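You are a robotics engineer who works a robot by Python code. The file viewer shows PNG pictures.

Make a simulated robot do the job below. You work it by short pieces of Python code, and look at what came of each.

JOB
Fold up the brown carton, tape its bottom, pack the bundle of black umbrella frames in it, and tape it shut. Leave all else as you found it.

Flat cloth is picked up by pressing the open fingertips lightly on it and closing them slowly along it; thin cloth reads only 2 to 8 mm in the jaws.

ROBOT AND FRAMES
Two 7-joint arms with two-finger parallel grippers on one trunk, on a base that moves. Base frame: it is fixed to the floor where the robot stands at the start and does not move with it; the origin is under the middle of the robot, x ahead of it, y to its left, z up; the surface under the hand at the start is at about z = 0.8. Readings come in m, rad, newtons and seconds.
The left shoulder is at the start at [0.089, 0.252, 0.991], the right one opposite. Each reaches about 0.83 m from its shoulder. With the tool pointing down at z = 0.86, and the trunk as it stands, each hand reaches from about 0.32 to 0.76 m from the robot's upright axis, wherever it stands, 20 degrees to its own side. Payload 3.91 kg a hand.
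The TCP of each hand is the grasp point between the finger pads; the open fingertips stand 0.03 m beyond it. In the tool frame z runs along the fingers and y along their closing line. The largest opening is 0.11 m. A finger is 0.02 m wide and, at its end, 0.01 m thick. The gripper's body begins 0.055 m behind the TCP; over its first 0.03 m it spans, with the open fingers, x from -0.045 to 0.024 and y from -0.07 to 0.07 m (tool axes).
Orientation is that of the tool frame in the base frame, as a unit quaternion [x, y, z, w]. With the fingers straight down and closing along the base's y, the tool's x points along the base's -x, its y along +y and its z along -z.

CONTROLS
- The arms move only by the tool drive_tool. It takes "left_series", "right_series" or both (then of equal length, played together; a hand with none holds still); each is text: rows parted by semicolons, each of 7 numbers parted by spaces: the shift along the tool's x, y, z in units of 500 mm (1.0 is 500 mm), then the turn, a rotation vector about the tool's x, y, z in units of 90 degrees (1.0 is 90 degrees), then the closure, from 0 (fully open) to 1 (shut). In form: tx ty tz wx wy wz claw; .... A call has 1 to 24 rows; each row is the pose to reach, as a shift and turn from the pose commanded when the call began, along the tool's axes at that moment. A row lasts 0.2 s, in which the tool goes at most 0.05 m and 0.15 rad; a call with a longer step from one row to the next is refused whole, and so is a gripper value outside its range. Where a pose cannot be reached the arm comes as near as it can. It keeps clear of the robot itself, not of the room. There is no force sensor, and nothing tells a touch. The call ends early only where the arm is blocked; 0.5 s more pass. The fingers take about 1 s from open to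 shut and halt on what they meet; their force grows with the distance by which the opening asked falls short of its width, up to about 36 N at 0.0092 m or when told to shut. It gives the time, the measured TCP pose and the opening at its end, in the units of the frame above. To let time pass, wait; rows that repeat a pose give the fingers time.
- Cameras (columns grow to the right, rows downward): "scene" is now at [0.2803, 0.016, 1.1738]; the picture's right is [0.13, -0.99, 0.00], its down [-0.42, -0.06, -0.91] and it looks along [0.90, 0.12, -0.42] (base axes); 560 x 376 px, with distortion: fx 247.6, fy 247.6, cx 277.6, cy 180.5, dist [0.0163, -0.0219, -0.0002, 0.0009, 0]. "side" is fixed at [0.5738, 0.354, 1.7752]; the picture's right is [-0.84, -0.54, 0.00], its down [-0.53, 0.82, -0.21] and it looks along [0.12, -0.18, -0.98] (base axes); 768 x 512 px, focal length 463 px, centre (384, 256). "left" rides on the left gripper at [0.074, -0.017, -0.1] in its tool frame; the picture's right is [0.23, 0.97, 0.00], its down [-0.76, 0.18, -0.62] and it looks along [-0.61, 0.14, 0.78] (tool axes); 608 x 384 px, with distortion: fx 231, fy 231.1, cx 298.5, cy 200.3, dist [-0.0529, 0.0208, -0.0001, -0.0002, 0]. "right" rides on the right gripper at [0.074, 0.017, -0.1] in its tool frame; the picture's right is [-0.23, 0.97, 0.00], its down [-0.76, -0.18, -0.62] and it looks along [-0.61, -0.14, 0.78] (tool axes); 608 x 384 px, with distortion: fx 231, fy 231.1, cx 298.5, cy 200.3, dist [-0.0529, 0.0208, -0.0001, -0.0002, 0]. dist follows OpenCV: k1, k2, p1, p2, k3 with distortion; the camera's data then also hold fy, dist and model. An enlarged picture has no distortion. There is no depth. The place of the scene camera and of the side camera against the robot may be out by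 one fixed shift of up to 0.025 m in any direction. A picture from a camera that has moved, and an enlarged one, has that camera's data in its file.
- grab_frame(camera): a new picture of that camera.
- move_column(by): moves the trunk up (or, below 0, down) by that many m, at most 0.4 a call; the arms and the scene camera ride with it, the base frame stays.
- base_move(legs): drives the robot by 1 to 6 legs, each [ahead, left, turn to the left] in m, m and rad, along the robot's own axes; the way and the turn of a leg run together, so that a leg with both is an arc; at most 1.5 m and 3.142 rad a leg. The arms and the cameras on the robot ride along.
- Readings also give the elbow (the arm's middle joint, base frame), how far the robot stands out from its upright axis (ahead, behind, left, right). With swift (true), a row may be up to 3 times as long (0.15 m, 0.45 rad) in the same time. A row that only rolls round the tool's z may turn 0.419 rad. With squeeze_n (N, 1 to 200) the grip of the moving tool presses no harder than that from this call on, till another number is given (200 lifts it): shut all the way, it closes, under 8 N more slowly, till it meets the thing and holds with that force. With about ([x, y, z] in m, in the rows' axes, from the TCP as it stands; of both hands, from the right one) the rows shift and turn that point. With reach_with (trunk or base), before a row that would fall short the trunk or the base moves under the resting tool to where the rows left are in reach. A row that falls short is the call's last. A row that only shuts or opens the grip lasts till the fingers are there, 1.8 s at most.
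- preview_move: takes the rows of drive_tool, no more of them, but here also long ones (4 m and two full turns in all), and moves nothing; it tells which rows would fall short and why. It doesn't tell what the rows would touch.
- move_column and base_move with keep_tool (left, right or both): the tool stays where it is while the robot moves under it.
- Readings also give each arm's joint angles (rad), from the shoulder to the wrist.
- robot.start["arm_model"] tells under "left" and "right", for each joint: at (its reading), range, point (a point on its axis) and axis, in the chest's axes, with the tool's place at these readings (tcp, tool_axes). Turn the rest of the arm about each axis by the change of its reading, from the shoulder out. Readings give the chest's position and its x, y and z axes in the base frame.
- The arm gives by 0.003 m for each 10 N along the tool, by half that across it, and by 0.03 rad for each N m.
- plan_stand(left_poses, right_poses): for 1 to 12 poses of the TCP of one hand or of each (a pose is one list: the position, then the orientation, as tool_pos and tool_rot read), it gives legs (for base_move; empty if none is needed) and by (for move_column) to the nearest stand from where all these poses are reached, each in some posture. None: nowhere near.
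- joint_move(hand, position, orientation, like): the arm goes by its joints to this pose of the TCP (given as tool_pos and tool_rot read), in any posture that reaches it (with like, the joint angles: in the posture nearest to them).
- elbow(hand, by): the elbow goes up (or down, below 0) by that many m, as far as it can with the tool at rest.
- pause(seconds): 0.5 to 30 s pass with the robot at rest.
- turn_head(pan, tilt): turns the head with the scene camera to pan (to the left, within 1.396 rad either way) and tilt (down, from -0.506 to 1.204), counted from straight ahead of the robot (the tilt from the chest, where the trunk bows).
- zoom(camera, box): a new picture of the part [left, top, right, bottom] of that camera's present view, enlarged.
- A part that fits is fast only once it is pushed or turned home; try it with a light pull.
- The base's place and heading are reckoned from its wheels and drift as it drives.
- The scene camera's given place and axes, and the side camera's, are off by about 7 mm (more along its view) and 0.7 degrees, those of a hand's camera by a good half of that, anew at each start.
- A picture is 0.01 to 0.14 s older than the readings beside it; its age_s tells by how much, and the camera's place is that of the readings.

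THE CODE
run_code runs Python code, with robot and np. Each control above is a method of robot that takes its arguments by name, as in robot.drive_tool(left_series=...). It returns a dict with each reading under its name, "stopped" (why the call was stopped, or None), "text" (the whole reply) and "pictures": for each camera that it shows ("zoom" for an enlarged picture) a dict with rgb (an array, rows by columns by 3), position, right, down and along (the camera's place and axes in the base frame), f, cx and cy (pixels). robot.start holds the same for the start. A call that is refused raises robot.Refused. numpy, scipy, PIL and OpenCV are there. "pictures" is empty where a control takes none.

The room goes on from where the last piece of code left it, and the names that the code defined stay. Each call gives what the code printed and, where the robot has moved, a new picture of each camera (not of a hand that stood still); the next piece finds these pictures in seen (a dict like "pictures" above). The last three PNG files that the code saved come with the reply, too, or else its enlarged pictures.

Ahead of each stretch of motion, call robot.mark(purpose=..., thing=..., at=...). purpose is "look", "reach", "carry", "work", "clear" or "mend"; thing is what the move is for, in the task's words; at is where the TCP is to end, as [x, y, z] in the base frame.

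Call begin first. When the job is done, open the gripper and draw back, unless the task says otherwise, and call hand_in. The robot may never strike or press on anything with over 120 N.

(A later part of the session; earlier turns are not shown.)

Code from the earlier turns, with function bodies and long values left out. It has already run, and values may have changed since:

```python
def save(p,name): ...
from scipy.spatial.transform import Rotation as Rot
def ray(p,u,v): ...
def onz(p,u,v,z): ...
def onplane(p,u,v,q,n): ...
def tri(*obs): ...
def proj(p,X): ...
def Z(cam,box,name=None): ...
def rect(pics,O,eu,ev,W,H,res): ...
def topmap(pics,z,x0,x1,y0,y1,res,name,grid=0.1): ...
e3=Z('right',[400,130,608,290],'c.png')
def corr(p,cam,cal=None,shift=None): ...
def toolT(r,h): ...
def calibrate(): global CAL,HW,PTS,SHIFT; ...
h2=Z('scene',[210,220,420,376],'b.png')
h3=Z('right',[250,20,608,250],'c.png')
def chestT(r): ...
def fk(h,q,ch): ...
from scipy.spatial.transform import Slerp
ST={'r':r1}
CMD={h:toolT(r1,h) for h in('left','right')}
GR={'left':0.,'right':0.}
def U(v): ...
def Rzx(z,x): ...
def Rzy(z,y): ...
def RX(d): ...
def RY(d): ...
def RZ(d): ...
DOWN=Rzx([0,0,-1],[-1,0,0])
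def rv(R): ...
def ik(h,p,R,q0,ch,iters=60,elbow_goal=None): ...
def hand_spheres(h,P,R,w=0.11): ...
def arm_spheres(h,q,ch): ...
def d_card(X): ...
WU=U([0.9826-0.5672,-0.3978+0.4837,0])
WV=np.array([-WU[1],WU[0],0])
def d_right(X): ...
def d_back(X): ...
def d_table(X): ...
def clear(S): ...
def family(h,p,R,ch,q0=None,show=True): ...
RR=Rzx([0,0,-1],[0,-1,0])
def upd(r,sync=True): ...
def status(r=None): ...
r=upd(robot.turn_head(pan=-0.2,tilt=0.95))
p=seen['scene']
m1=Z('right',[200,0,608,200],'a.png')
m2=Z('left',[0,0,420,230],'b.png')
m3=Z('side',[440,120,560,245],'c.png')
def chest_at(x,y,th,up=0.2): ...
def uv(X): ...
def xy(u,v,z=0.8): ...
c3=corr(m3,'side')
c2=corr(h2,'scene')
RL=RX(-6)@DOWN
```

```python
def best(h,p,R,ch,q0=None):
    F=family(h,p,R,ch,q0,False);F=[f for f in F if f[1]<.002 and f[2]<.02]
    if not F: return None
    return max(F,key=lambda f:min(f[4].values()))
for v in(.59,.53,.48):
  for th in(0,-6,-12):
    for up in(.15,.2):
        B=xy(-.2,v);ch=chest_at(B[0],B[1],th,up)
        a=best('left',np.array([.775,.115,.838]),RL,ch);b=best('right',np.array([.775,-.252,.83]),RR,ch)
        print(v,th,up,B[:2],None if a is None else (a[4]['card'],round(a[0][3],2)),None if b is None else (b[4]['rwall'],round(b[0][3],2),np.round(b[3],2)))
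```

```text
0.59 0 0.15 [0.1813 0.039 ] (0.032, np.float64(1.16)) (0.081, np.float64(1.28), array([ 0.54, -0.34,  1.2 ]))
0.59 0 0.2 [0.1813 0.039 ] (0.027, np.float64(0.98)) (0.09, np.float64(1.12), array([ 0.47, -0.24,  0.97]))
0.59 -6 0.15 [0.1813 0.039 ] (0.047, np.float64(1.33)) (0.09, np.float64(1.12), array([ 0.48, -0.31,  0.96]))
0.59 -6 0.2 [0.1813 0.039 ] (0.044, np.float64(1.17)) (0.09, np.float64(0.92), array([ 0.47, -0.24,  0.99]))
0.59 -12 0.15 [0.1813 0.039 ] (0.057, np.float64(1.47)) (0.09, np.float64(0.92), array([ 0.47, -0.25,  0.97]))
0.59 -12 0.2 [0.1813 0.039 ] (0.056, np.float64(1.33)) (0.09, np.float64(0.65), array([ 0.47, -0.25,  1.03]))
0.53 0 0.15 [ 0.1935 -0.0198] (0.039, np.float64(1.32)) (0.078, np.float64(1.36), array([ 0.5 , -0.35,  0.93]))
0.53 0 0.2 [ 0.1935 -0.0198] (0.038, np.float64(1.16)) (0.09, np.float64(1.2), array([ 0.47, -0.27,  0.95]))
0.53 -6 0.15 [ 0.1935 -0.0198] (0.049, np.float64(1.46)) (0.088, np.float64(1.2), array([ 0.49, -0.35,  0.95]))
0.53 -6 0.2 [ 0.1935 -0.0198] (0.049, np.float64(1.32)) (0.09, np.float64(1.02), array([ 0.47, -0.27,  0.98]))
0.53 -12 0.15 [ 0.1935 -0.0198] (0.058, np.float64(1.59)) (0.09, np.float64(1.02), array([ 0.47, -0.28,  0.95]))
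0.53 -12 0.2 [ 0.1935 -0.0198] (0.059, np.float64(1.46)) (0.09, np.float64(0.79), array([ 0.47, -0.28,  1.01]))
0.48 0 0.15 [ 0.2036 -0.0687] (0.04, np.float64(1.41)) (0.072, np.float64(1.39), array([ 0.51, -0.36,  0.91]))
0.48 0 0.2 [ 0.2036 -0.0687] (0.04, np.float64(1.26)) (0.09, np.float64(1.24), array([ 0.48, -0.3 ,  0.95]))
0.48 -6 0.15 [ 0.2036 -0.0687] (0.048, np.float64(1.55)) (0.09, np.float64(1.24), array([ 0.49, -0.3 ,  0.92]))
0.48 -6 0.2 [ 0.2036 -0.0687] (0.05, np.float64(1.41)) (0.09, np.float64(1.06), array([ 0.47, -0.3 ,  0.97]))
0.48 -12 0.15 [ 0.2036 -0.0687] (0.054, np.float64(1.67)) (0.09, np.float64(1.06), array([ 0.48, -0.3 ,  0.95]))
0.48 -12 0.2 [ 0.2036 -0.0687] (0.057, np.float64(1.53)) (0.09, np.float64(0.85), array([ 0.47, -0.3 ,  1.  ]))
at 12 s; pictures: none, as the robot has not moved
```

```python
def qt(R): return [float(x) for x in Rot.from_matrix(R).as_quat()]
def densify(h,wps,ds=0.04,dr=0.13,start=None,smooth=0):
    p,R=CMD[h] if start is None else start[:2]; g=GR[h] if start is None else start[2]
    K=[(np.array(p,float),R,g)];T=[0.]
    for w in wps:
        p2=K[-1][0] if w[0] is None else np.array(w[0],float);R2=K[-1][1] if w[1] is None else w[1];g2=K[-1][2] if len(w)<3 or w[2] is None else w[2]
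        d_=w[3] if len(w)>3 else ds
        n=max(np.linalg.norm(p2-K[-1][0])/d_,np.linalg.norm(rv(R2@K[-1][1].T))/(dr*min(1,d_/ds)**.5),abs(g2-K[-1][2])/0.25,1e-3)
        K.append((p2,R2,g2));T.append(T[-1]+n)
    T=np.array(T);sl=Slerp(T,Rot.from_matrix([k[1] for k in K]));P=np.array([k[0] for k in K]);G=np.array([k[2] for k in K])
    def f(s):
        t=np.clip(s*T[-1],0,T[-1]);w=min(smooth,t,T[-1]-t);ts=t+np.linspace(-w,w,7)
        ts=np.clip(ts,0,T[-1])
        return np.array([np.interp(ts,T,P[:,i]).mean() for i in range(3)]),sl(ts).mean().as_matrix(),float(np.interp(t,T,G))
    return f,T[-1]
def plan(left=None,right=None,n=None,**k):
    F={h:densify(h,w,**k) for h,w in(('left',left),('right',right)) if w}
    n=max(1,int(np.ceil(max(v[1] for v in F.values())-1e-6))) if n is None else n
    return {h:[v[0]((i+1)/n) for i in range(n)] for h,v in F.items()}
def mutual(qL,qR,ch):
    A=arm_spheres('left',qL,ch);B=arm_spheres('right',qR,ch)
    a=np.array([c for c,r in A]);b=np.array([c for c,r in B])
    return float((np.linalg.norm(a[:,None]-b[None],axis=2)-np.array([r for c,r in A])[:,None]-np.array([r for c,r in B])[None]).min())
def sim(PL,q0=None,ch=None,verbose=True):
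    r=ST['r'];ch=chestT(r) if ch is None else ch;q={h:np.array(r[h+'_joint angles']) for h in('left','right')}
    if q0:q.update(q0)
    n=len(next(iter(PL.values())));W={h:{} for h in PL};mm=9;E={h:0 for h in PL}
    for i in range(n):
        for h in PL:
            q[h],ep,er=ik(h,PL[h][i][0],PL[h][i][1],q[h],ch,20);E[h]=max(E[h],ep+.2*er)
            for k,v in clear(arm_spheres(h,q[h],ch)).items():
                if k not in W[h] or v<W[h][k][0]:W[h][k]=(v,i)
        mm=min(mm,mutual(q['left'],q['right'],ch))
    if verbose:
        for h in PL: print('sim',h,'rows',n,'ikerr %.3f'%E[h],W[h],'q',np.round(q[h],2),'E',np.round(fk(h,q[h],ch)[2][3],2))
        print('mutual %.3f'%mm)
    return q
def rowsof(h,L,base):
    p0,R0=base;out=[]
    for p,R,g in L:
        out.append(' '.join('%.5f'%x for x in list(R0.T@(p-p0)/0.5)+list(rv(R0.T@R)/(np.pi/2))+[float(np.clip(g,0,1))]))
    return '; '.join(out)
def prev(PL):
    n=len(next(iter(PL.values())));idx=sorted(set(np.linspace(0,n-1,min(n,24)).round().astype(int)))
    print(robot.preview_move(**{h+'_series':rowsof(h,[PL[h][i] for i in idx],CMD[h]) for h in PL})['text'])
def run(PL,quiet=False,**kw):
    n=len(next(iter(PL.values())));k=int(np.ceil(n/24));cuts=np.linspace(0,n,k+1).round().astype(int)
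    for a,b in zip(cuts[:-1],cuts[1:]):
        r=robot.drive_tool(**{h+'_series':rowsof(h,PL[h][a:b],CMD[h]) for h in PL},**kw);ST['r']=r
        for h in PL: CMD[h]=PL[h][b-1][:2];GR[h]=PL[h][b-1][2]
        if r['stopped']:
            print('STOPPED',r['stopped']);status();upd(r);return False
    if not quiet: status()
    return True
def sync(*hs):
    for h in hs or('left','right'): CMD[h]=toolT(ST['r'],h)
def CL(w): return 1-w/0.11
def PIC(cam): return corr(robot.grab_frame(camera=cam)['pictures'][cam],cam)
def ZC(cam,box,name=None): return corr(Z(cam,box,name),cam)
robot.mark(purpose='reach',thing='bundle of black umbrella frames',at=[0.57,-0.092,0.835])
upd(robot.turn_head(pan=0.0,tilt=0.6))
upd(robot.base_move(legs=[[0,0,-0.157]]))
upd(robot.move_column(by=-0.075));status()
BC=np.array([0.570,-0.092,0.835]);RB=RZ(-65.1)@DOWN
PL=plan(left=[([.58,.02,1.08],RZ(-35)@DOWN,0),(BC+[0,0,.09],RB,0)],right=[([.76,-.23,1.05],RZ(60)@DOWN,.3),([.785,-.262,.88],RR,CL(.05))],smooth=1.5)
sim(PL);prev(PL)
```

```text
t 15.8 stopped None base [0.1824, 0.0404, -0.153] chest [0.2193, 0.0345, 1.1802]
left [0.6145 0.2083 1.129 ] err mm [0. 0. 0.] rot [0. 0. 0.] w 0.1105 E [0.5477, 0.4763, 1.1779] q [1.944, 0.86, -1.049, 2.084, 1.808, -2.007, 1.271] {'card': 0.056, 'rwall': 0.59, 'back': 0.251, 'table': 0.312}
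right [ 0.6848 -0.1735  1.1129] err mm [0. 0. 0.] rot [0. 0. 0.] w 0.11 E [0.4901, -0.3755, 1.173] q [1.941, 0.421, -1.115, 1.508, 1.508, -2.011, 1.065] {'card': 0.325, 'rwall': 0.058, 'back': 0.258, 'table': 0.313}
sim left rows 14 ikerr 0.000 {'card': (-0.031, 13), 'rwall': (0.301, 13), 'back': (0.252, 5), 'table': (0.178, 13)} q [ 1.73  0.04 -1.48  1.65  1.33 -1.67  0.61] E [0.59 0.21 1.09]
sim right rows 14 ikerr 0.000 {'card': (0.326, 0), 'rwall': (0.056, 2), 'back': (0.184, 13), 'table': (0.133, 13)} q [ 1.7   0.37 -1.35  0.95  1.29 -1.52 -1.17] E [ 0.49 -0.36  1.09]
mutual 0.078
every row is in reach
at 16 s; pictures: scene, right, left, side
```

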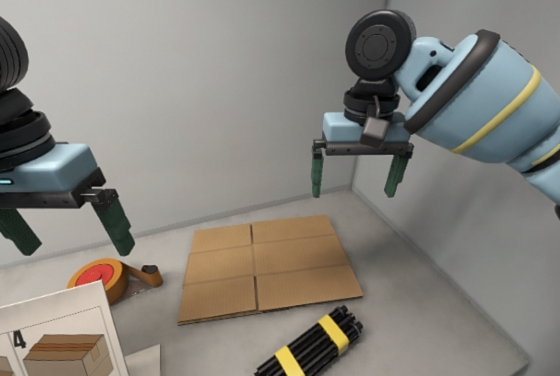

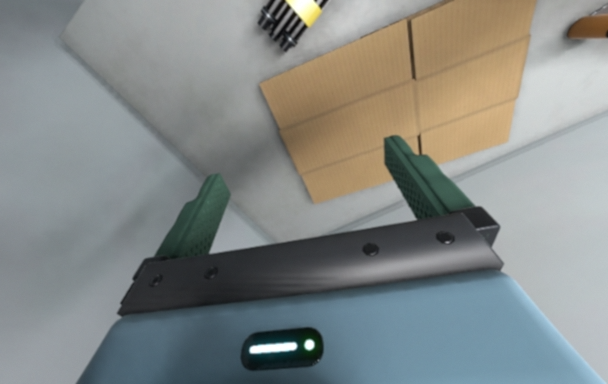

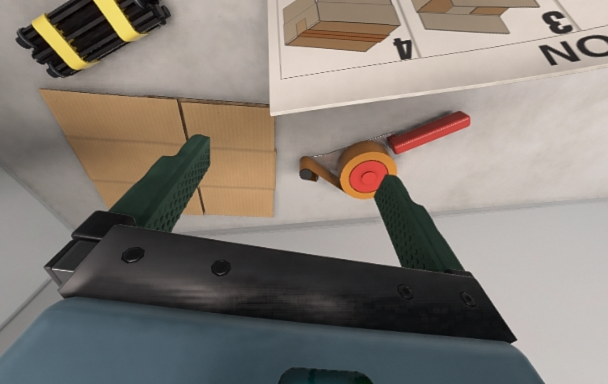

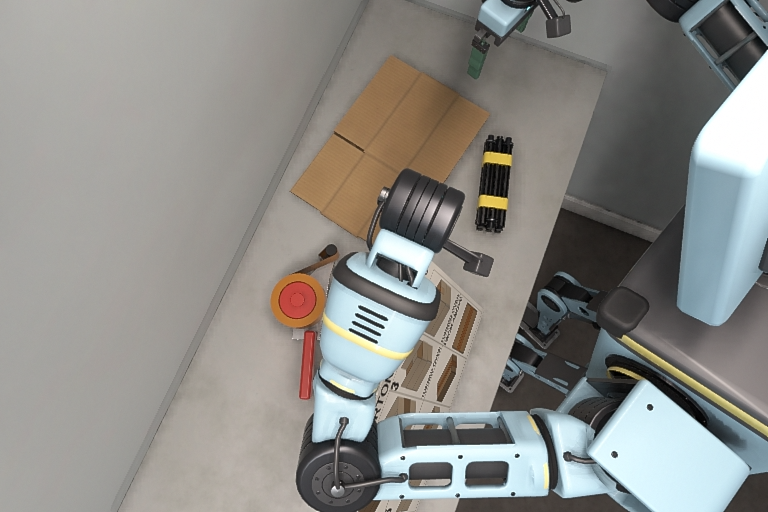

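```python
BP=xy(.135,.55,.836);print(BP)
robot.mark(purpose='reach',thing='bundle of black umbrella frames',at=list(BC))
PL=plan(right=[(BC+[0,0,.075],RB,0)])
q=sim(PL)
PL2=plan(right=[(BC+[0,0,.075],RB,0),(BC,RB),(BC+[0,0,.04],RB),(BP+[0,0,.04],RZ(11.7)@DOWN),(BP,None),(BP+[0,0,.08],None)]);sim(PL2)
run(PL)
```

```text
[0.5175 0.0677 0.836 ]
sim right rows 8 ikerr 0.000 {'card': (0.168, 7), 'rwall': (0.05, 2), 'back': (0.275, 0), 'table': (0.163, 7)} q [ 1.51  0.44 -1.28  1.99  1.21 -1.8   2.43] E [ 0.46 -0.37  1.04]
mutual 0.195
sim right rows 24 ikerr 0.000 {'card': (0.027, 20), 'rwall': (0.05, 2), 'back': (0.276, 0), 'table': (0.09, 21)} q [ 1.64  0.01 -1.49  1.85  1.26 -1.74  1.45] E [ 0.51 -0.24  1.06]
mutual 0.081
t 17.9 stopped None base [0.1825, 0.0404, -0.153] chest [0.2186, 0.0346, 1.1791]
left [0.6161 0.2083 1.126 ] err mm [ 1.6  0.  -3. ] rot [ 0.     0.002 -0.002] w 0.1105 E [0.5447, 0.4754, 1.1787] q [1.95, 0.86, -1.045, 2.082, 1.812, -2.011, 1.272] {'card': 0.055, 'rwall': 0.591, 'back': 0.252, 'table': 0.311}
right [ 0.5717 -0.0911  0.9109] err mm [1.7 0.9 0.9] rot [-0.     0.    -0.003] w 0.11 E [0.4811, -0.3841, 1.1021] q [1.759, 0.464, -1.545, 1.984, 1.363, -1.587, 2.499] {'card': 0.167, 'rwall': 0.053, 'back': 0.359, 'table': 0.164}
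at 18 s; pictures: scene, right, side
```

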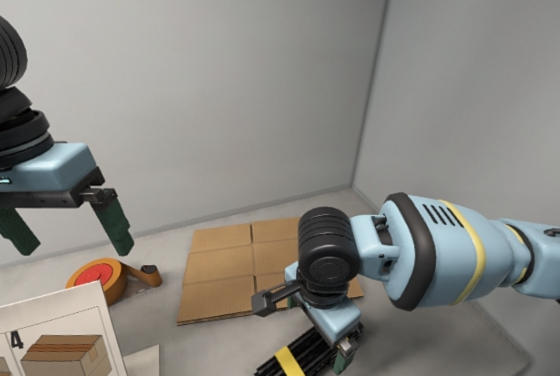

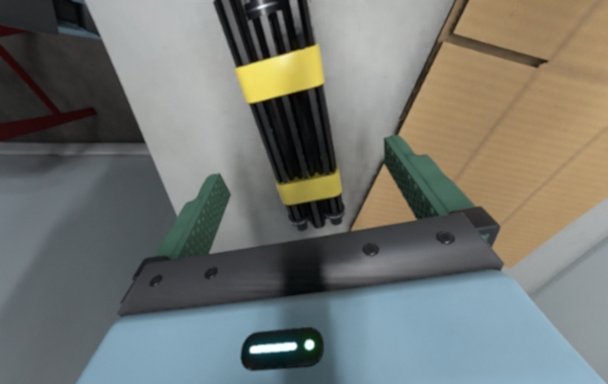

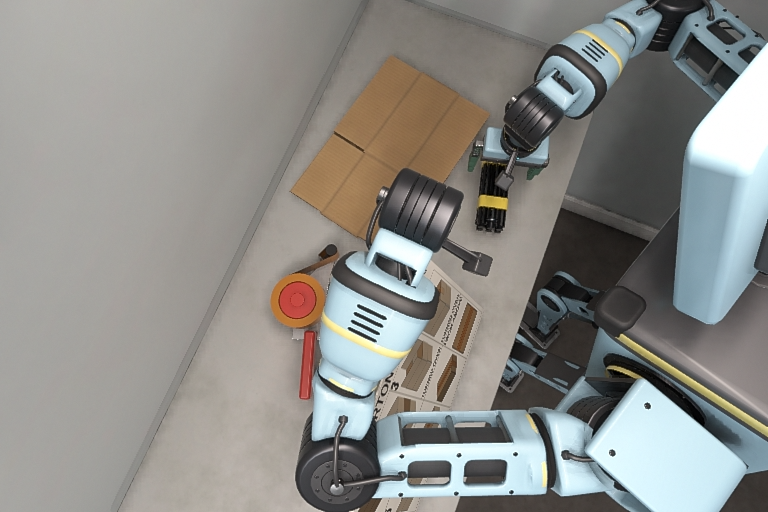

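```python
c=corr(seen['right'],'right')
pts=[onz(c,*p_,0.838) for p_ in[(236,68),(319,44),(276,184),(340,171)]];print(np.array(pts),np.mean(pts,0))
off=np.mean(pts,0)-BC;off[2]=0;lat=RB[:,1]*(off@RB[:,1]);print('lat',lat)
sync()
if np.linalg.norm(lat)<0.008:
    ok=run(plan(right=[(BC+lat,RB,CL(.095))],ds=.03))
    ok=ok and run(plan(right=[(None,None,1.0)],n=1))
```

```text
[[ 0.5175 -0.0463  0.838 ]
 [ 0.5701 -0.0213  0.838 ]
 [ 0.5585 -0.1371  0.838 ]
 [ 0.6131 -0.1113  0.838 ]] [ 0.5648 -0.079   0.838 ]
lat [0.0007 0.0003 0.    ]
t 18.8 stopped None base [0.1825, 0.0404, -0.153] chest [0.2187, 0.0345, 1.1791]
left [0.6162 0.2083 1.1259] err mm [ 0.1  0.  -0.1] rot [-0.    -0.     0.002] w 0.1105 E [0.5447, 0.4754, 1.1787] q [1.95, 0.86, -1.045, 2.082, 1.812, -2.011, 1.272] {'card': 0.055, 'rwall': 0.591, 'back': 0.252, 'table': 0.311}
right [ 0.5698 -0.0936  0.834 ] err mm [-0.9 -1.9 -1. ] rot [0.005 0.004 0.   ] w 0.0952 E [0.4698, -0.386, 1.0612] q [1.625, 0.463, -1.621, 1.913, 1.204, -1.48, 2.456] {'card': 0.165, 'rwall': 0.057, 'back': 0.361, 'table': 0.087}
t 20.0 stopped None base [0.1825, 0.0404, -0.153] chest [0.2186, 0.0345, 1.1791]
left [0.6161 0.2083 1.1258] err mm [ 0.   0.  -0.2] rot [0. 0. 0.] w 0.1105 E [0.5447, 0.4754, 1.1787] q [1.95, 0.86, -1.045, 2.082, 1.812, -2.011, 1.272] {'card': 0.055, 'rwall': 0.591, 'back': 0.252, 'table': 0.311}
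right [ 0.5713 -0.0938  0.8339] err mm [ 0.6 -2.1 -1.1] rot [0.005 0.004 0.   ] w 0.0608 E [0.4698, -0.386, 1.0612] q [1.625, 0.463, -1.62, 1.909, 1.206, -1.48, 2.454] {'card': 0.166, 'rwall': 0.057, 'back': 0.36, 'table': 0.087}
at 20 s; pictures: scene, right, side
```

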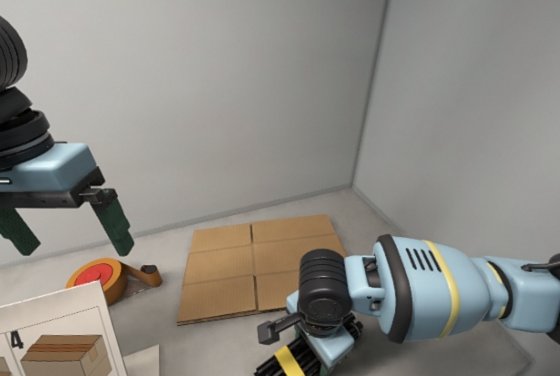

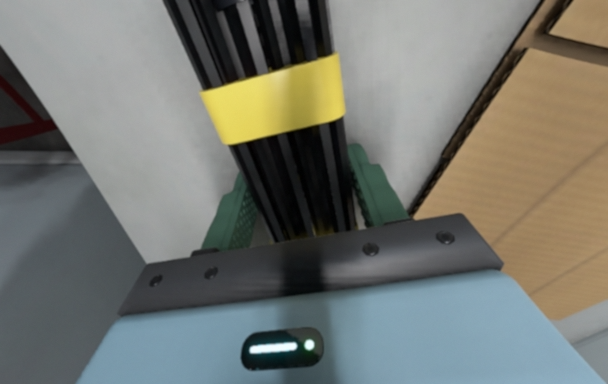

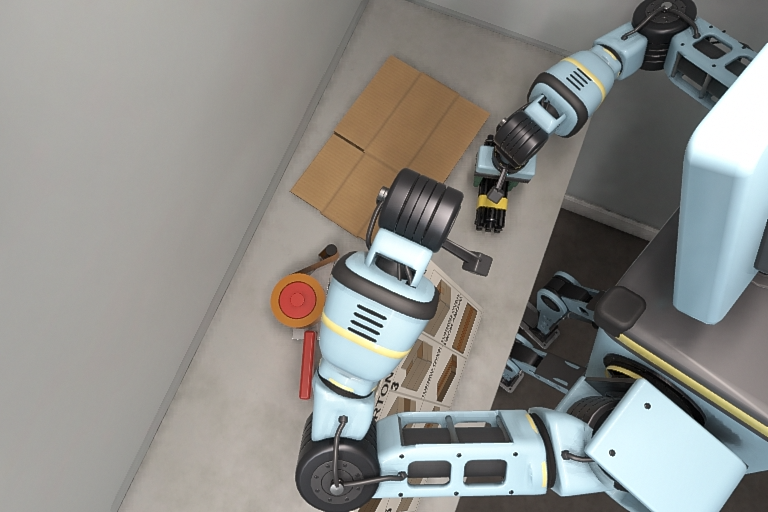

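```python
RT=RZ(11.7)@DOWN
robot.mark(purpose='carry',thing='bundle of black umbrella frames',at=list(BP))
ok=run(plan(right=[(BC+[0,0,.03],RB),(xy(.135,.50,.87),RT),(BP+[0,0,.022],RT),(BP+[0,0,-.001],RT,None,.015)],smooth=.7),quiet=True)
if ok:
    robot.mark(purpose='clear',thing='bundle of black umbrella frames',at=list(BP+[0,0,.07]))
    ok=run(plan(right=[(None,None,CL(.085))],n=1),quiet=True)
    robot.mark(purpose='reach',thing='brown carton',at=[.785,-.262,.85])
    PL=plan(right=[(BP+[0,0,.075],RT),([.66,-.12,.92],RZ(50)@DOWN,CL(.07)),([.785,-.262,.88],RR,CL(.05)),([.785,-.262,.85],RR)],smooth=.8)
    sim(PL);run(PL)
```

```text
sim right rows 14 ikerr 0.000 {'card': (0.027, 0), 'rwall': (0.052, 9), 'back': (0.184, 13), 'table': (0.103, 13)} q [ 1.79  0.35 -1.65  0.89  1.52 -1.35 -1.17] E [ 0.5  -0.35  1.11]
mutual 0.091
t 27.2 stopped None base [0.1825, 0.0404, -0.153] chest [0.2185, 0.0345, 1.1792]
left [0.616  0.2081 1.1256] err mm [-0.1 -0.2 -0.4] rot [0. 0. 0.] w 0.1105 E [0.5447, 0.4754, 1.1787] q [1.948, 0.86, -1.047, 2.082, 1.812, -2.011, 1.272] {'card': 0.054, 'rwall': 0.591, 'back': 0.252, 'table': 0.311}
right [ 0.7856 -0.2605  0.8491] err mm [ 0.6  1.5 -0.9] rot [-0.001 -0.001  0.003] w 0.0507 E [0.4952, -0.3537, 1.1079] q [1.789, 0.349, -1.641, 0.897, 1.515, -1.353, -1.171] {'card': 0.413, 'rwall': 0.08, 'back': 0.184, 'table': 0.104}
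at 27 s; pictures: scene, right, side
```

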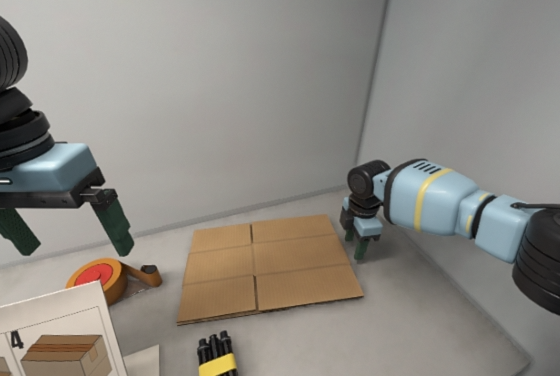

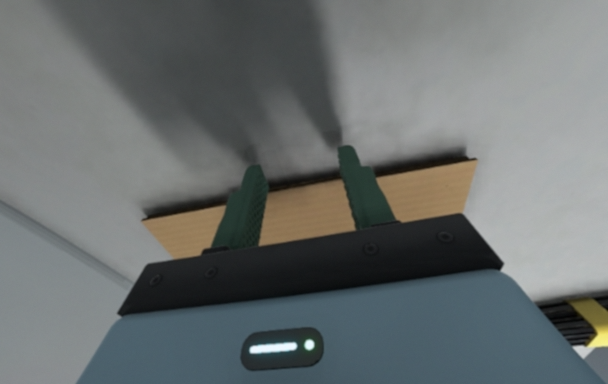

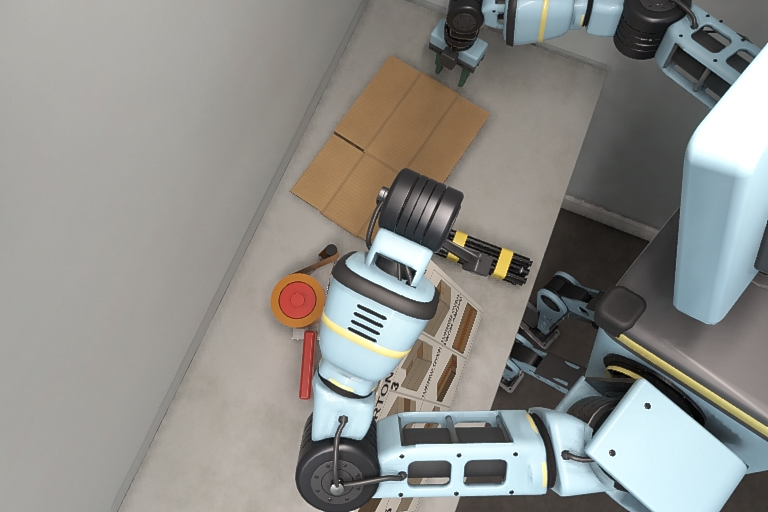

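```python
ch=chestT(ST['r']);RL=RX(-6)@DOWN
pl=np.array([.775,.125,.88])
F=family('left',pl,RL,ch)
def jsim(h,q1,n=12):
    r=ST['r'];q0=np.array(r[h+'_joint angles']);ch=chestT(r);o='right' if h=='left' else 'left'
    for t in np.linspace(0,1,n):
        q=q0*(1-t)+q1*t;qq={h:q,o:np.array(r[o+'_joint angles'])}
        print(round(t,2),fk(h,q,ch)[0],clear(arm_spheres(h,q,ch)),round(mutual(qq['left'],qq['right'],ch),3))
ql=ik('left',pl,RL,(F[4][0]+F[5][0])/2,ch)[0];print(ql);jsim('left',ql,8)
PL={'left':[(pl+[0,0,-.042*t],RL,0) for t in np.linspace(0,1,4)]};sim(PL,{'left':ql})
n1=ZC('right',[130,110,490,260],'a.png')
for uv_ in[(19,186),(591,88)]: print(onz(n1,*uv_,0.812))
```

```text
-90 err 0.000 0.00 q [ 1.16  0.14 -0.36  1.4   0.5  -2.01  0.58] E [0.52 0.28 0.95] {'card': -0.045, 'rwall': 0.486, 'back': 0.106, 'table': 0.086}
  -60 err 0.000 0.00 q [ 1.21  0.25 -0.52  1.4   0.68 -1.94  0.69] E [0.54 0.31 0.96] {'card': -0.038, 'rwall': 0.486, 'back': 0.106, 'table': 0.101}
  -30 err 0.000 0.00 q [ 1.44  0.48 -1.01  1.4   1.11 -1.67  0.91] E [0.56 0.37 1.03] {'card': -0.034, 'rwall': 0.486, 'back': 0.106, 'table': 0.127}
  0 err 0.000 0.00 q [ 1.79  0.56 -1.58  1.4   1.49 -1.34  1.  ] E [0.59 0.39 1.12] {'card': 0.002, 'rwall': 0.486, 'back': 0.106, 'table': 0.127}
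  30 err 0.000 0.00 q [ 2.14  0.47 -2.16  1.4   1.89 -1.01  0.95] E [0.6  0.36 1.2 ] {'card': 0.063, 'rwall': 0.486, 'back': 0.106, 'table': 0.127}
  60 err 0.000 0.00 q [ 2.33  0.28 -2.57  1.4   2.32 -0.76  0.77] E [0.6  0.31 1.26] {'card': 0.072, 'rwall': 0.486, 'back': 0.106, 'table': 0.127}
[ 2.2497  0.3826 -2.3749  1.4049  2.0922 -0.8756  0.8815]
0.0 [0.6148 0.2085 1.1271] {'card': 0.054, 'rwall': 0.591, 'back': 0.252, 'table': 0.311} 0.377
0.14 [0.6238 0.1659 1.0937] {'card': 0.061, 'rwall': 0.549, 'back': 0.238, 'table': 0.312} 0.328
0.29 [0.6334 0.1306 1.0568] {'card': 0.065, 'rwall': 0.514, 'back': 0.225, 'table': 0.297} 0.287
0.43 [0.6463 0.1046 1.017 ] {'card': 0.061, 'rwall': 0.487, 'back': 0.211, 'table': 0.253} 0.257
0.57 [0.6652 0.09   0.9756] {'card': 0.069, 'rwall': 0.471, 'back': 0.194, 'table': 0.211} 0.227
0.71 [0.6922 0.0884 0.9358] {'card': 0.062, 'rwall': 0.465, 'back': 0.171, 'table': 0.173} 0.211
0.86 [0.7287 0.1004 0.902 ] {'card': 0.061, 'rwall': 0.471, 'back': 0.142, 'table': 0.143} 0.215
1.0 [0.7749 0.125  0.8801] {'card': 0.068, 'rwall': 0.486, 'back': 0.106, 'table': 0.127} 0.238
sim left rows 4 ikerr 0.000 {'card': (0.053, 3), 'rwall': (0.486, 0), 'back': (0.106, 0), 'table': (0.085, 3)} q [ 2.16  0.36 -2.39  1.35  2.07 -0.82  0.87] E [0.6  0.33 1.21]
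mutual 0.238
[ 0.9085 -0.2745  0.812 ]
[ 0.667  -0.2651  0.812 ]
at 27 s; pictures: a.png
```

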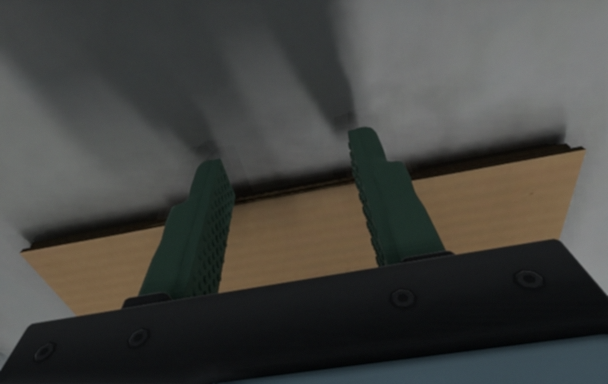

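```python
for uv_ in[(21,250),(586,149)]: print(onz(n1,*uv_,0.812))
robot.mark(purpose='reach',thing='brown carton',at=[.775,.115,.838])
r=upd(robot.joint_move(hand='left',position=list(pl),orientation=qt(RL),like=[float(x) for x in ql]));status()
```

```text
[ 0.9335 -0.2392  0.812 ]
[ 0.6621 -0.2374  0.812 ]
t 30.3 stopped None base [0.1825, 0.0404, -0.153] chest [0.2184, 0.0344, 1.1809]
left [0.775  0.1257 0.8802] err mm [0. 0. 0.] rot [0. 0. 0.] w 0.1105 E [0.5998, 0.3474, 1.2252] q [2.197, 0.419, -2.29, 1.396, 2.014, -0.929, 0.902] {'card': 0.067, 'rwall': 0.486, 'back': 0.105, 'table': 0.128}
right [ 0.7856 -0.2604  0.849 ] err mm [0. 0. 0.] rot [0. 0. 0.] w 0.0507 E [0.4959, -0.3498, 1.1071] q [1.778, 0.344, -1.642, 0.885, 1.515, -1.347, -1.175] {'card': 0.413, 'rwall': 0.079, 'back': 0.184, 'table': 0.102}
at 30 s; pictures: scene, left, side
```

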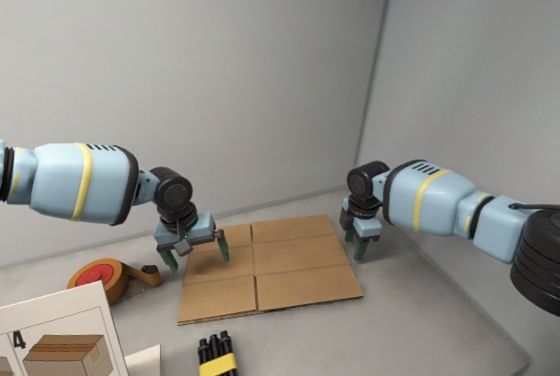

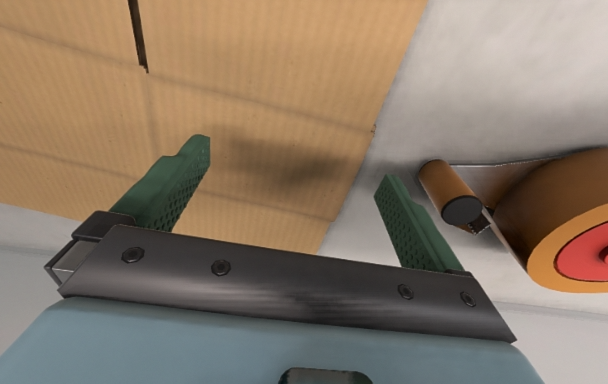

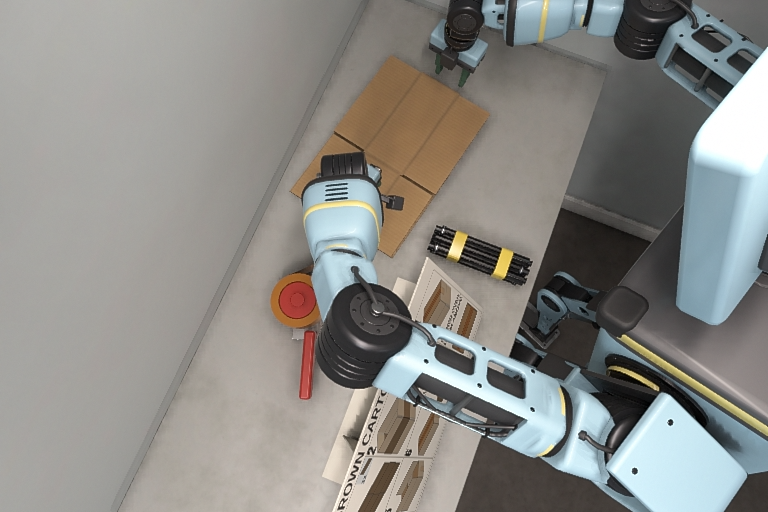

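```python
c=corr(seen['left'],'left')
for uv_ in[(375,128),(333,221),(146,68),(425,10)]: print(onz(c,*uv_,0.807))
print(tri((c,375,128),(corr(e3,'right'),415,221)),tri((c,146,68),(corr(m1,'right'),225,128)))
n2=ZC('left',[300,90,460,250],'a.png')
```

```text
[0.7487 0.1712 0.807 ]
[0.8469 0.1706 0.807 ]
[ 0.7497 -0.0019  0.807 ]
[0.6771 0.1701 0.807 ]
(array([0.7507, 0.1699, 0.8054]), [0.0023, 0.0023]) (array([0.749 , 0.0011, 0.8115]), [0.0006, 0.0006])
at 30 s; pictures: a.png
```

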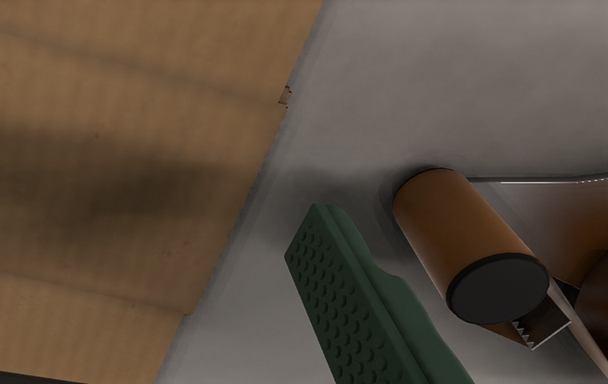

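```python
sync()
TIP=np.array([0,.055,.03])
def Lp(y,z,R,x=.778): return np.array([x,y,z])-R@TIP
print(Lp(.176,.801,RL))
PL=plan(left=[(Lp(.177,.812,RL),RL),(Lp(.176,.8005,RL),RL,None,.006)],right=[([.785,-.256,.838],RR),([.785,-.254,.8295],RR,None,.006)])
sim(PL);run(PL)
n3=ZC('left',[320,120,440,220],'a.png');n4=ZC('scene',[140,235,230,295],'b.png');n5=ZC('scene',[320,225,410,285],'c.png')
```

```text
[0.778  0.1244 0.8366]
sim left rows 3 ikerr 0.000 {'card': (0.051, 2), 'rwall': (0.485, 1), 'back': (0.103, 0), 'table': (0.083, 2)} q [ 2.11  0.39 -2.31  1.33  1.99 -0.87  0.89] E [0.6  0.33 1.2 ]
sim right rows 3 ikerr 0.000 {'card': (0.406, 2), 'rwall': (0.084, 0), 'back': (0.183, 0), 'table': (0.083, 2)} q [ 1.75  0.32 -1.65  0.85  1.51 -1.32 -1.18] E [ 0.5  -0.34  1.1 ]
mutual 0.233
t 31.3 stopped None base [0.1825, 0.0404, -0.153] chest [0.22, 0.0353, 1.1778]
left [0.7792 0.1236 0.8365] err mm [ 1.2 -0.8  0.4] rot [-0.003 -0.002  0.006] w 0.1105 E [0.6042, 0.3491, 1.1809] q [2.063, 0.431, -2.196, 1.339, 1.881, -0.932, 0.937] {'card': 0.048, 'rwall': 0.486, 'back': 0.102, 'table': 0.083}
right [ 0.7841 -0.2568  0.8301] err mm [-0.9 -2.8  0.6] rot [0.    0.    0.001] w 0.0507 E [0.5, -0.341, 1.0984] q [1.756, 0.326, -1.646, 0.864, 1.503, -1.323, -1.175] {'card': 0.407, 'rwall': 0.085, 'back': 0.182, 'table': 0.082}
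at 31 s; pictures: scene, right, left, side, a.png, b.png, c.png
```

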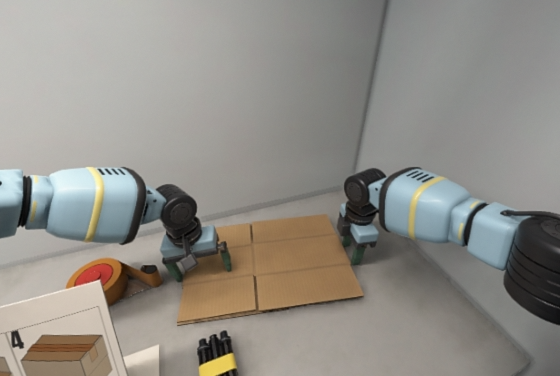

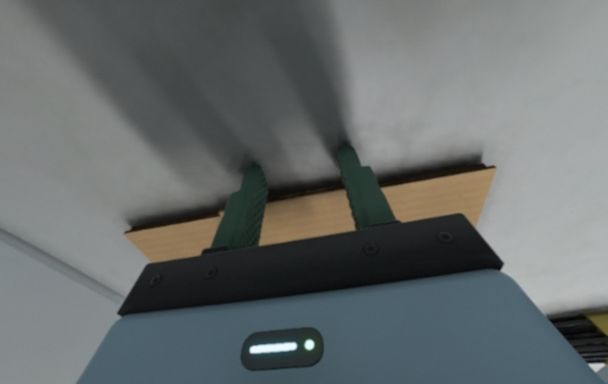

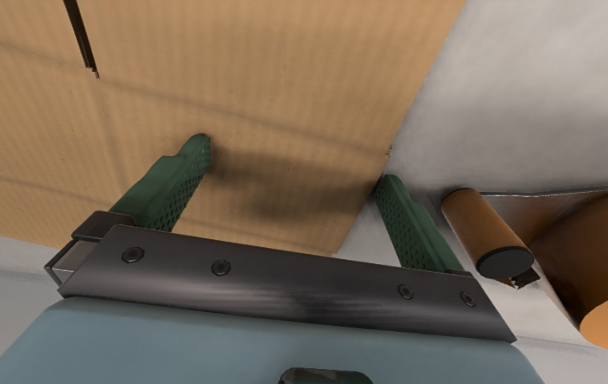

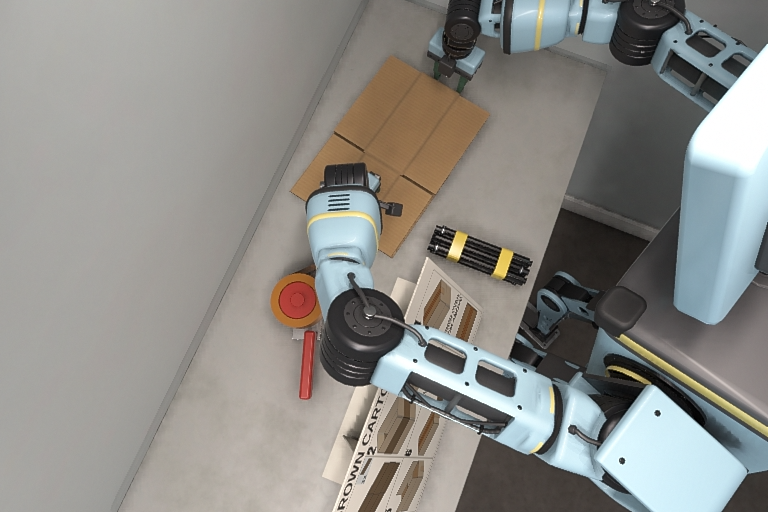

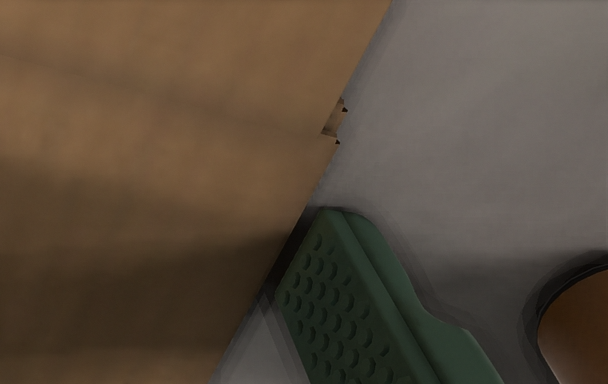

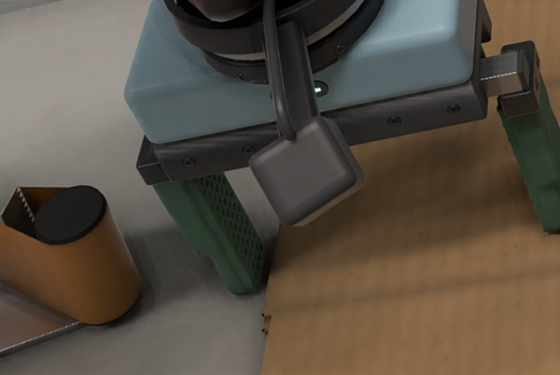

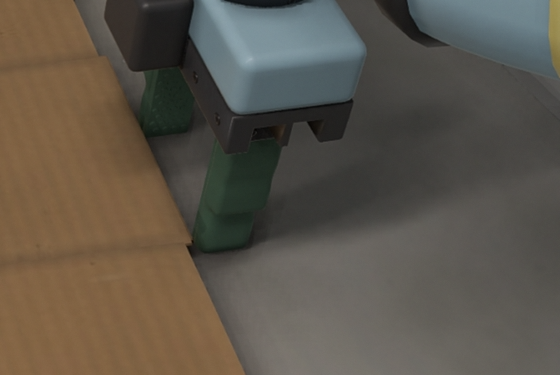

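```python
robot.mark(purpose='work',thing='brown carton',at=list(Lp(.161,.8008,RL)))
run(plan(left=[(Lp(.161,.8008,RL),RL,None,.005)]))
n3=ZC('left',[320,120,440,220],'a.png');n4=ZC('scene',[160,270,380,340],'b.png');n5=ZC('scene',[320,225,410,285],'c.png')
```

```text
t 32.4 stopped None base [0.1825, 0.0404, -0.153] chest [0.2201, 0.0356, 1.1777]
left [0.7777 0.1102 0.8356] err mm [-0.3  0.8 -0.8] rot [ 0.005 -0.004  0.004] w 0.1105 E [0.6052, 0.3366, 1.1785] q [2.056, 0.394, -2.187, 1.314, 1.88, -0.946, 0.955] {'card': 0.047, 'rwall': 0.472, 'back': 0.105, 'table': 0.084}
right [ 0.7842 -0.2573  0.8301] err mm [-0.8 -3.3  0.6] rot [-0.001  0.001  0.   ] w 0.0507 E [0.5, -0.341, 1.0984] q [1.756, 0.326, -1.646, 0.862, 1.503, -1.325, -1.173] {'card': 0.407, 'rwall': 0.085, 'back': 0.182, 'table': 0.082}
at 32 s; pictures: scene, left, side, a.png, b.png, c.png
```

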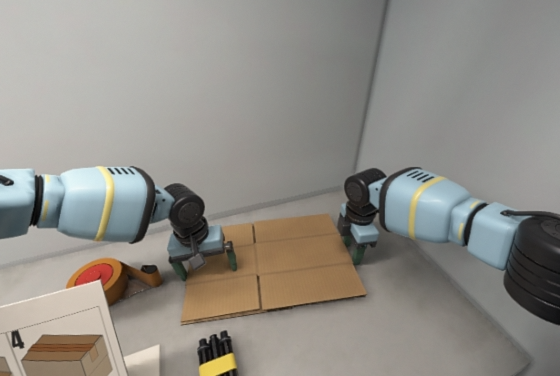

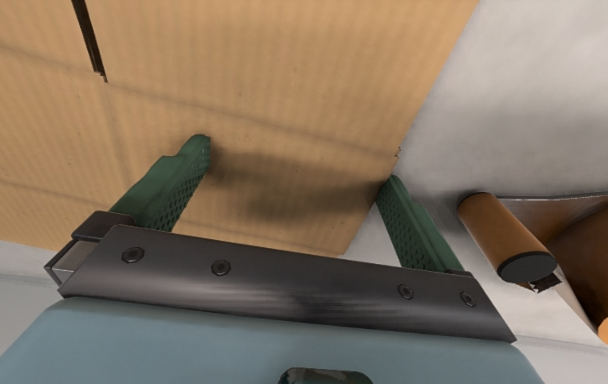

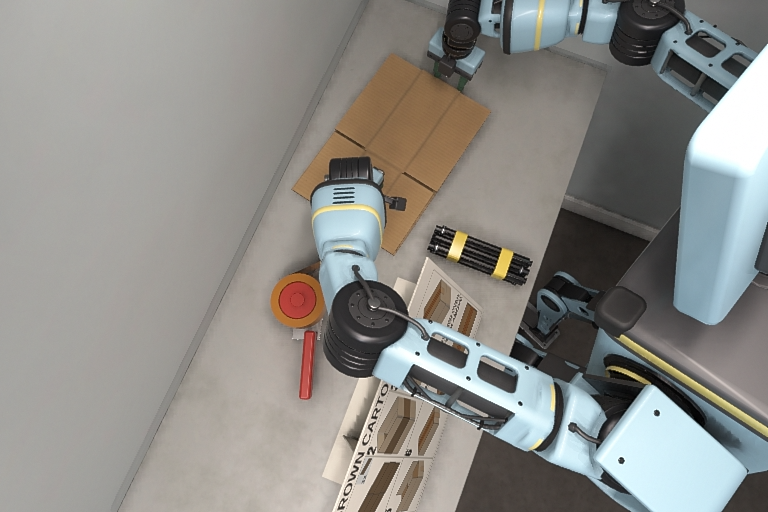

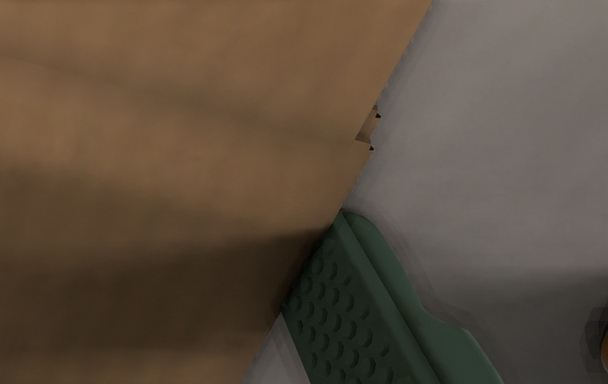

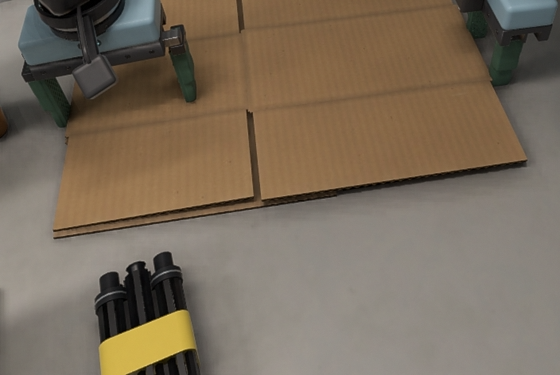

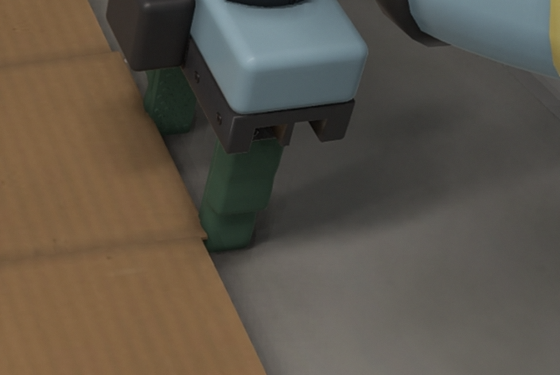

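```python
YH=-.077
def arcL(th,rad=.236,R=None):
    R=RL if R is None else R;t=np.radians(th)
    return Lp(YH+rad*np.cos(t),.8008+rad*np.sin(t),R)
robot.mark(purpose='work',thing='brown carton',at=list(arcL(25)))
PL={'left':[(arcL(th,rad),RL,0) for th,rad in[(.5,.237),(2,.236),(5,.236),(9,.236),(14,.236),(19.5,.236),(25,.236)]]}
sim(PL);run(PL)
n4=ZC('scene',[130,190,420,376],'b.png')
```

```text
sim left rows 7 ikerr 0.000 {'card': (0.047, 0), 'rwall': (0.446, 6), 'back': (0.107, 0), 'table': (0.086, 0)} q [ 2.22  0.39 -2.12  1.38  1.97 -1.1   0.99] E [0.6  0.33 1.23]
mutual 0.202
t 34.2 stopped None base [0.1825, 0.0404, -0.153] chest [0.2179, 0.0345, 1.1806]
left [0.7794 0.0933 0.9367] err mm [1.4 8.  0.6] rot [ 0.033 -0.004  0.006] w 0.1106 E [0.6, 0.3318, 1.2314] q [2.213, 0.391, -2.119, 1.367, 1.941, -1.124, 0.997] {'card': 0.086, 'rwall': 0.451, 'back': 0.11, 'table': 0.186}
right [ 0.7848 -0.2638  0.8315] err mm [-0.2 -9.8  2. ] rot [-0.011  0.    -0.006] w 0.0507 E [0.4978, -0.3426, 1.0981] q [1.751, 0.326, -1.649, 0.848, 1.499, -1.323, -1.182] {'card': 0.411, 'rwall': 0.079, 'back': 0.185, 'table': 0.083}
at 34 s; pictures: scene, right, left, side, b.png
```

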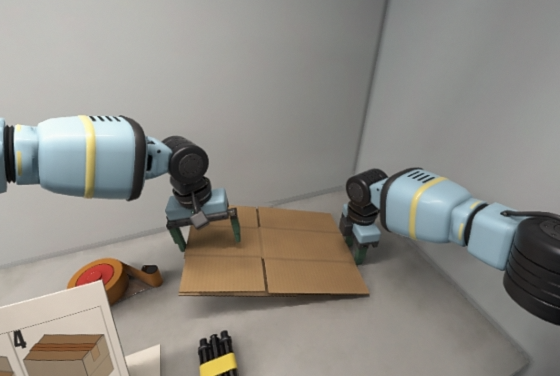

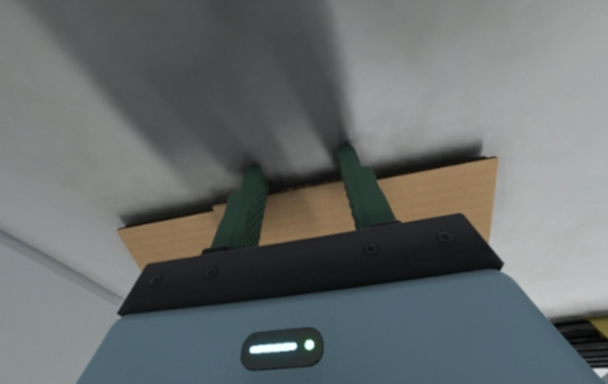

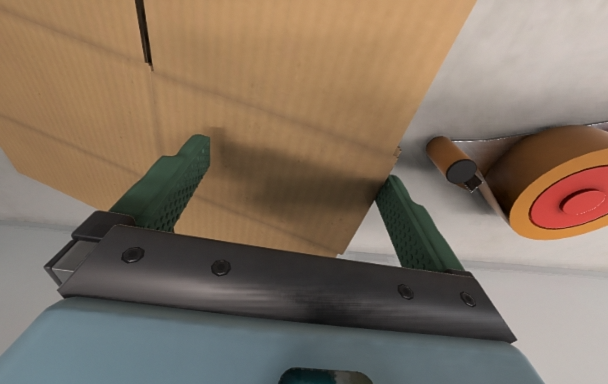

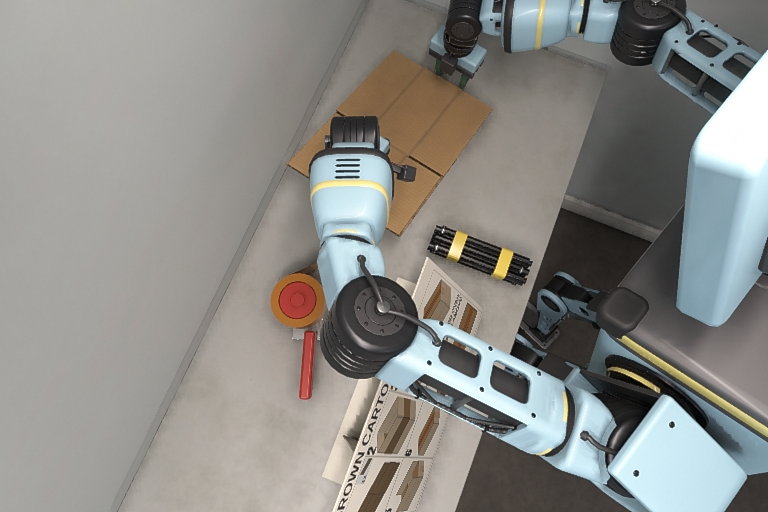

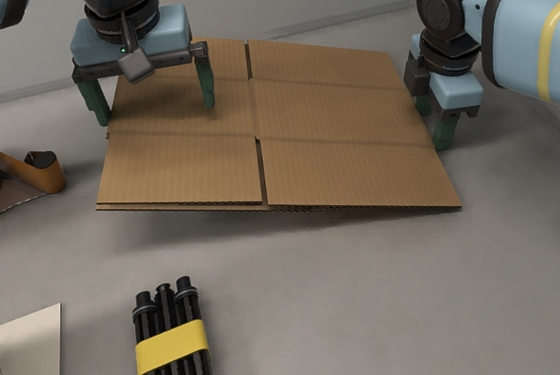

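```python
n4=ZC('scene',[172,270,282,320],'a.png');n5=ZC('scene',[265,270,375,320],'b.png');n6=ZC('left',[340,120,440,200],'c.png')
```

```text
at 34 s; pictures: a.png, b.png, c.png
```

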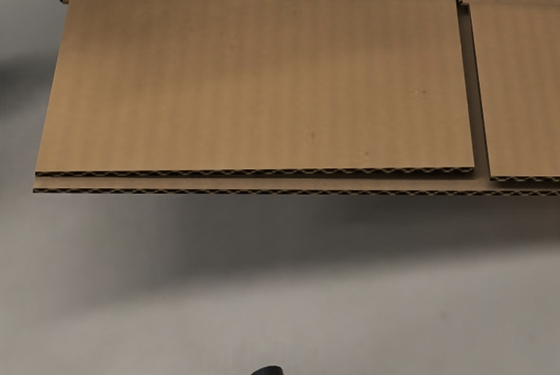

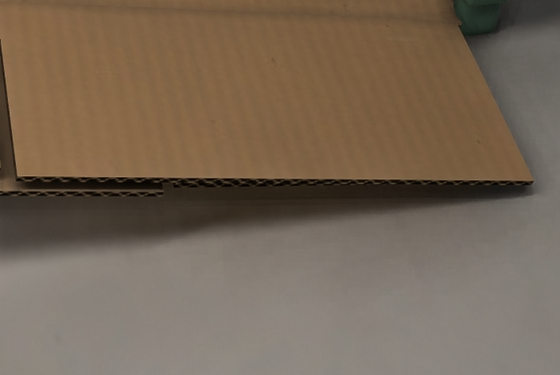

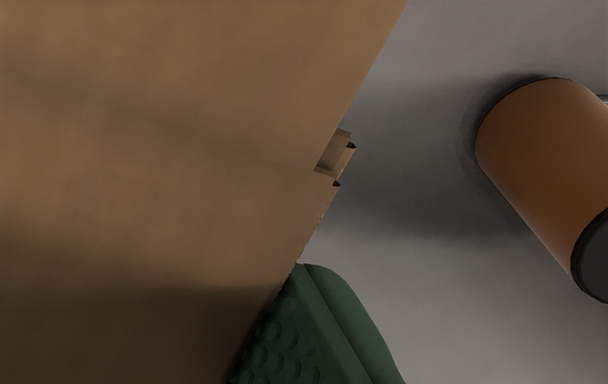

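```python
robot.mark(purpose='mend',thing='brown carton',at=list(Lp(.162,.801,RL)))
L=[]
for dz,pre in[(.088,.009),(.07,.005),(.05,.004),(.03,.004),(.012,.004),(.002,.004),(0,.001)]:
    L.append((Lp(-.247+np.sqrt(.411**2-dz**2)-pre,.8008+dz,RL),RL,0))
run({'left':L})
n4=ZC('scene',[160,270,380,340],'b.png')
```

```text
t 35.9 stopped None base [0.1825, 0.0404, -0.153] chest [0.2185, 0.0346, 1.1769]
left [0.7783 0.1098 0.8372] err mm [ 0.3 -1.6  0.8] rot [ 0.001 -0.004  0.004] w 0.1105 E [0.6048, 0.3351, 1.1787] q [2.054, 0.398, -2.182, 1.316, 1.878, -0.946, 0.955] {'card': 0.045, 'rwall': 0.472, 'back': 0.107, 'table': 0.083}
right [ 0.7845 -0.2582  0.8315] err mm [-0.5 -4.2  2. ] rot [-0.006  0.    -0.001] w 0.0507 E [0.4993, -0.3445, 1.0951] q [1.758, 0.328, -1.648, 0.864, 1.501, -1.325, -1.173] {'card': 0.409, 'rwall': 0.083, 'back': 0.184, 'table': 0.081}
at 36 s; pictures: scene, right, left, side, b.png
```

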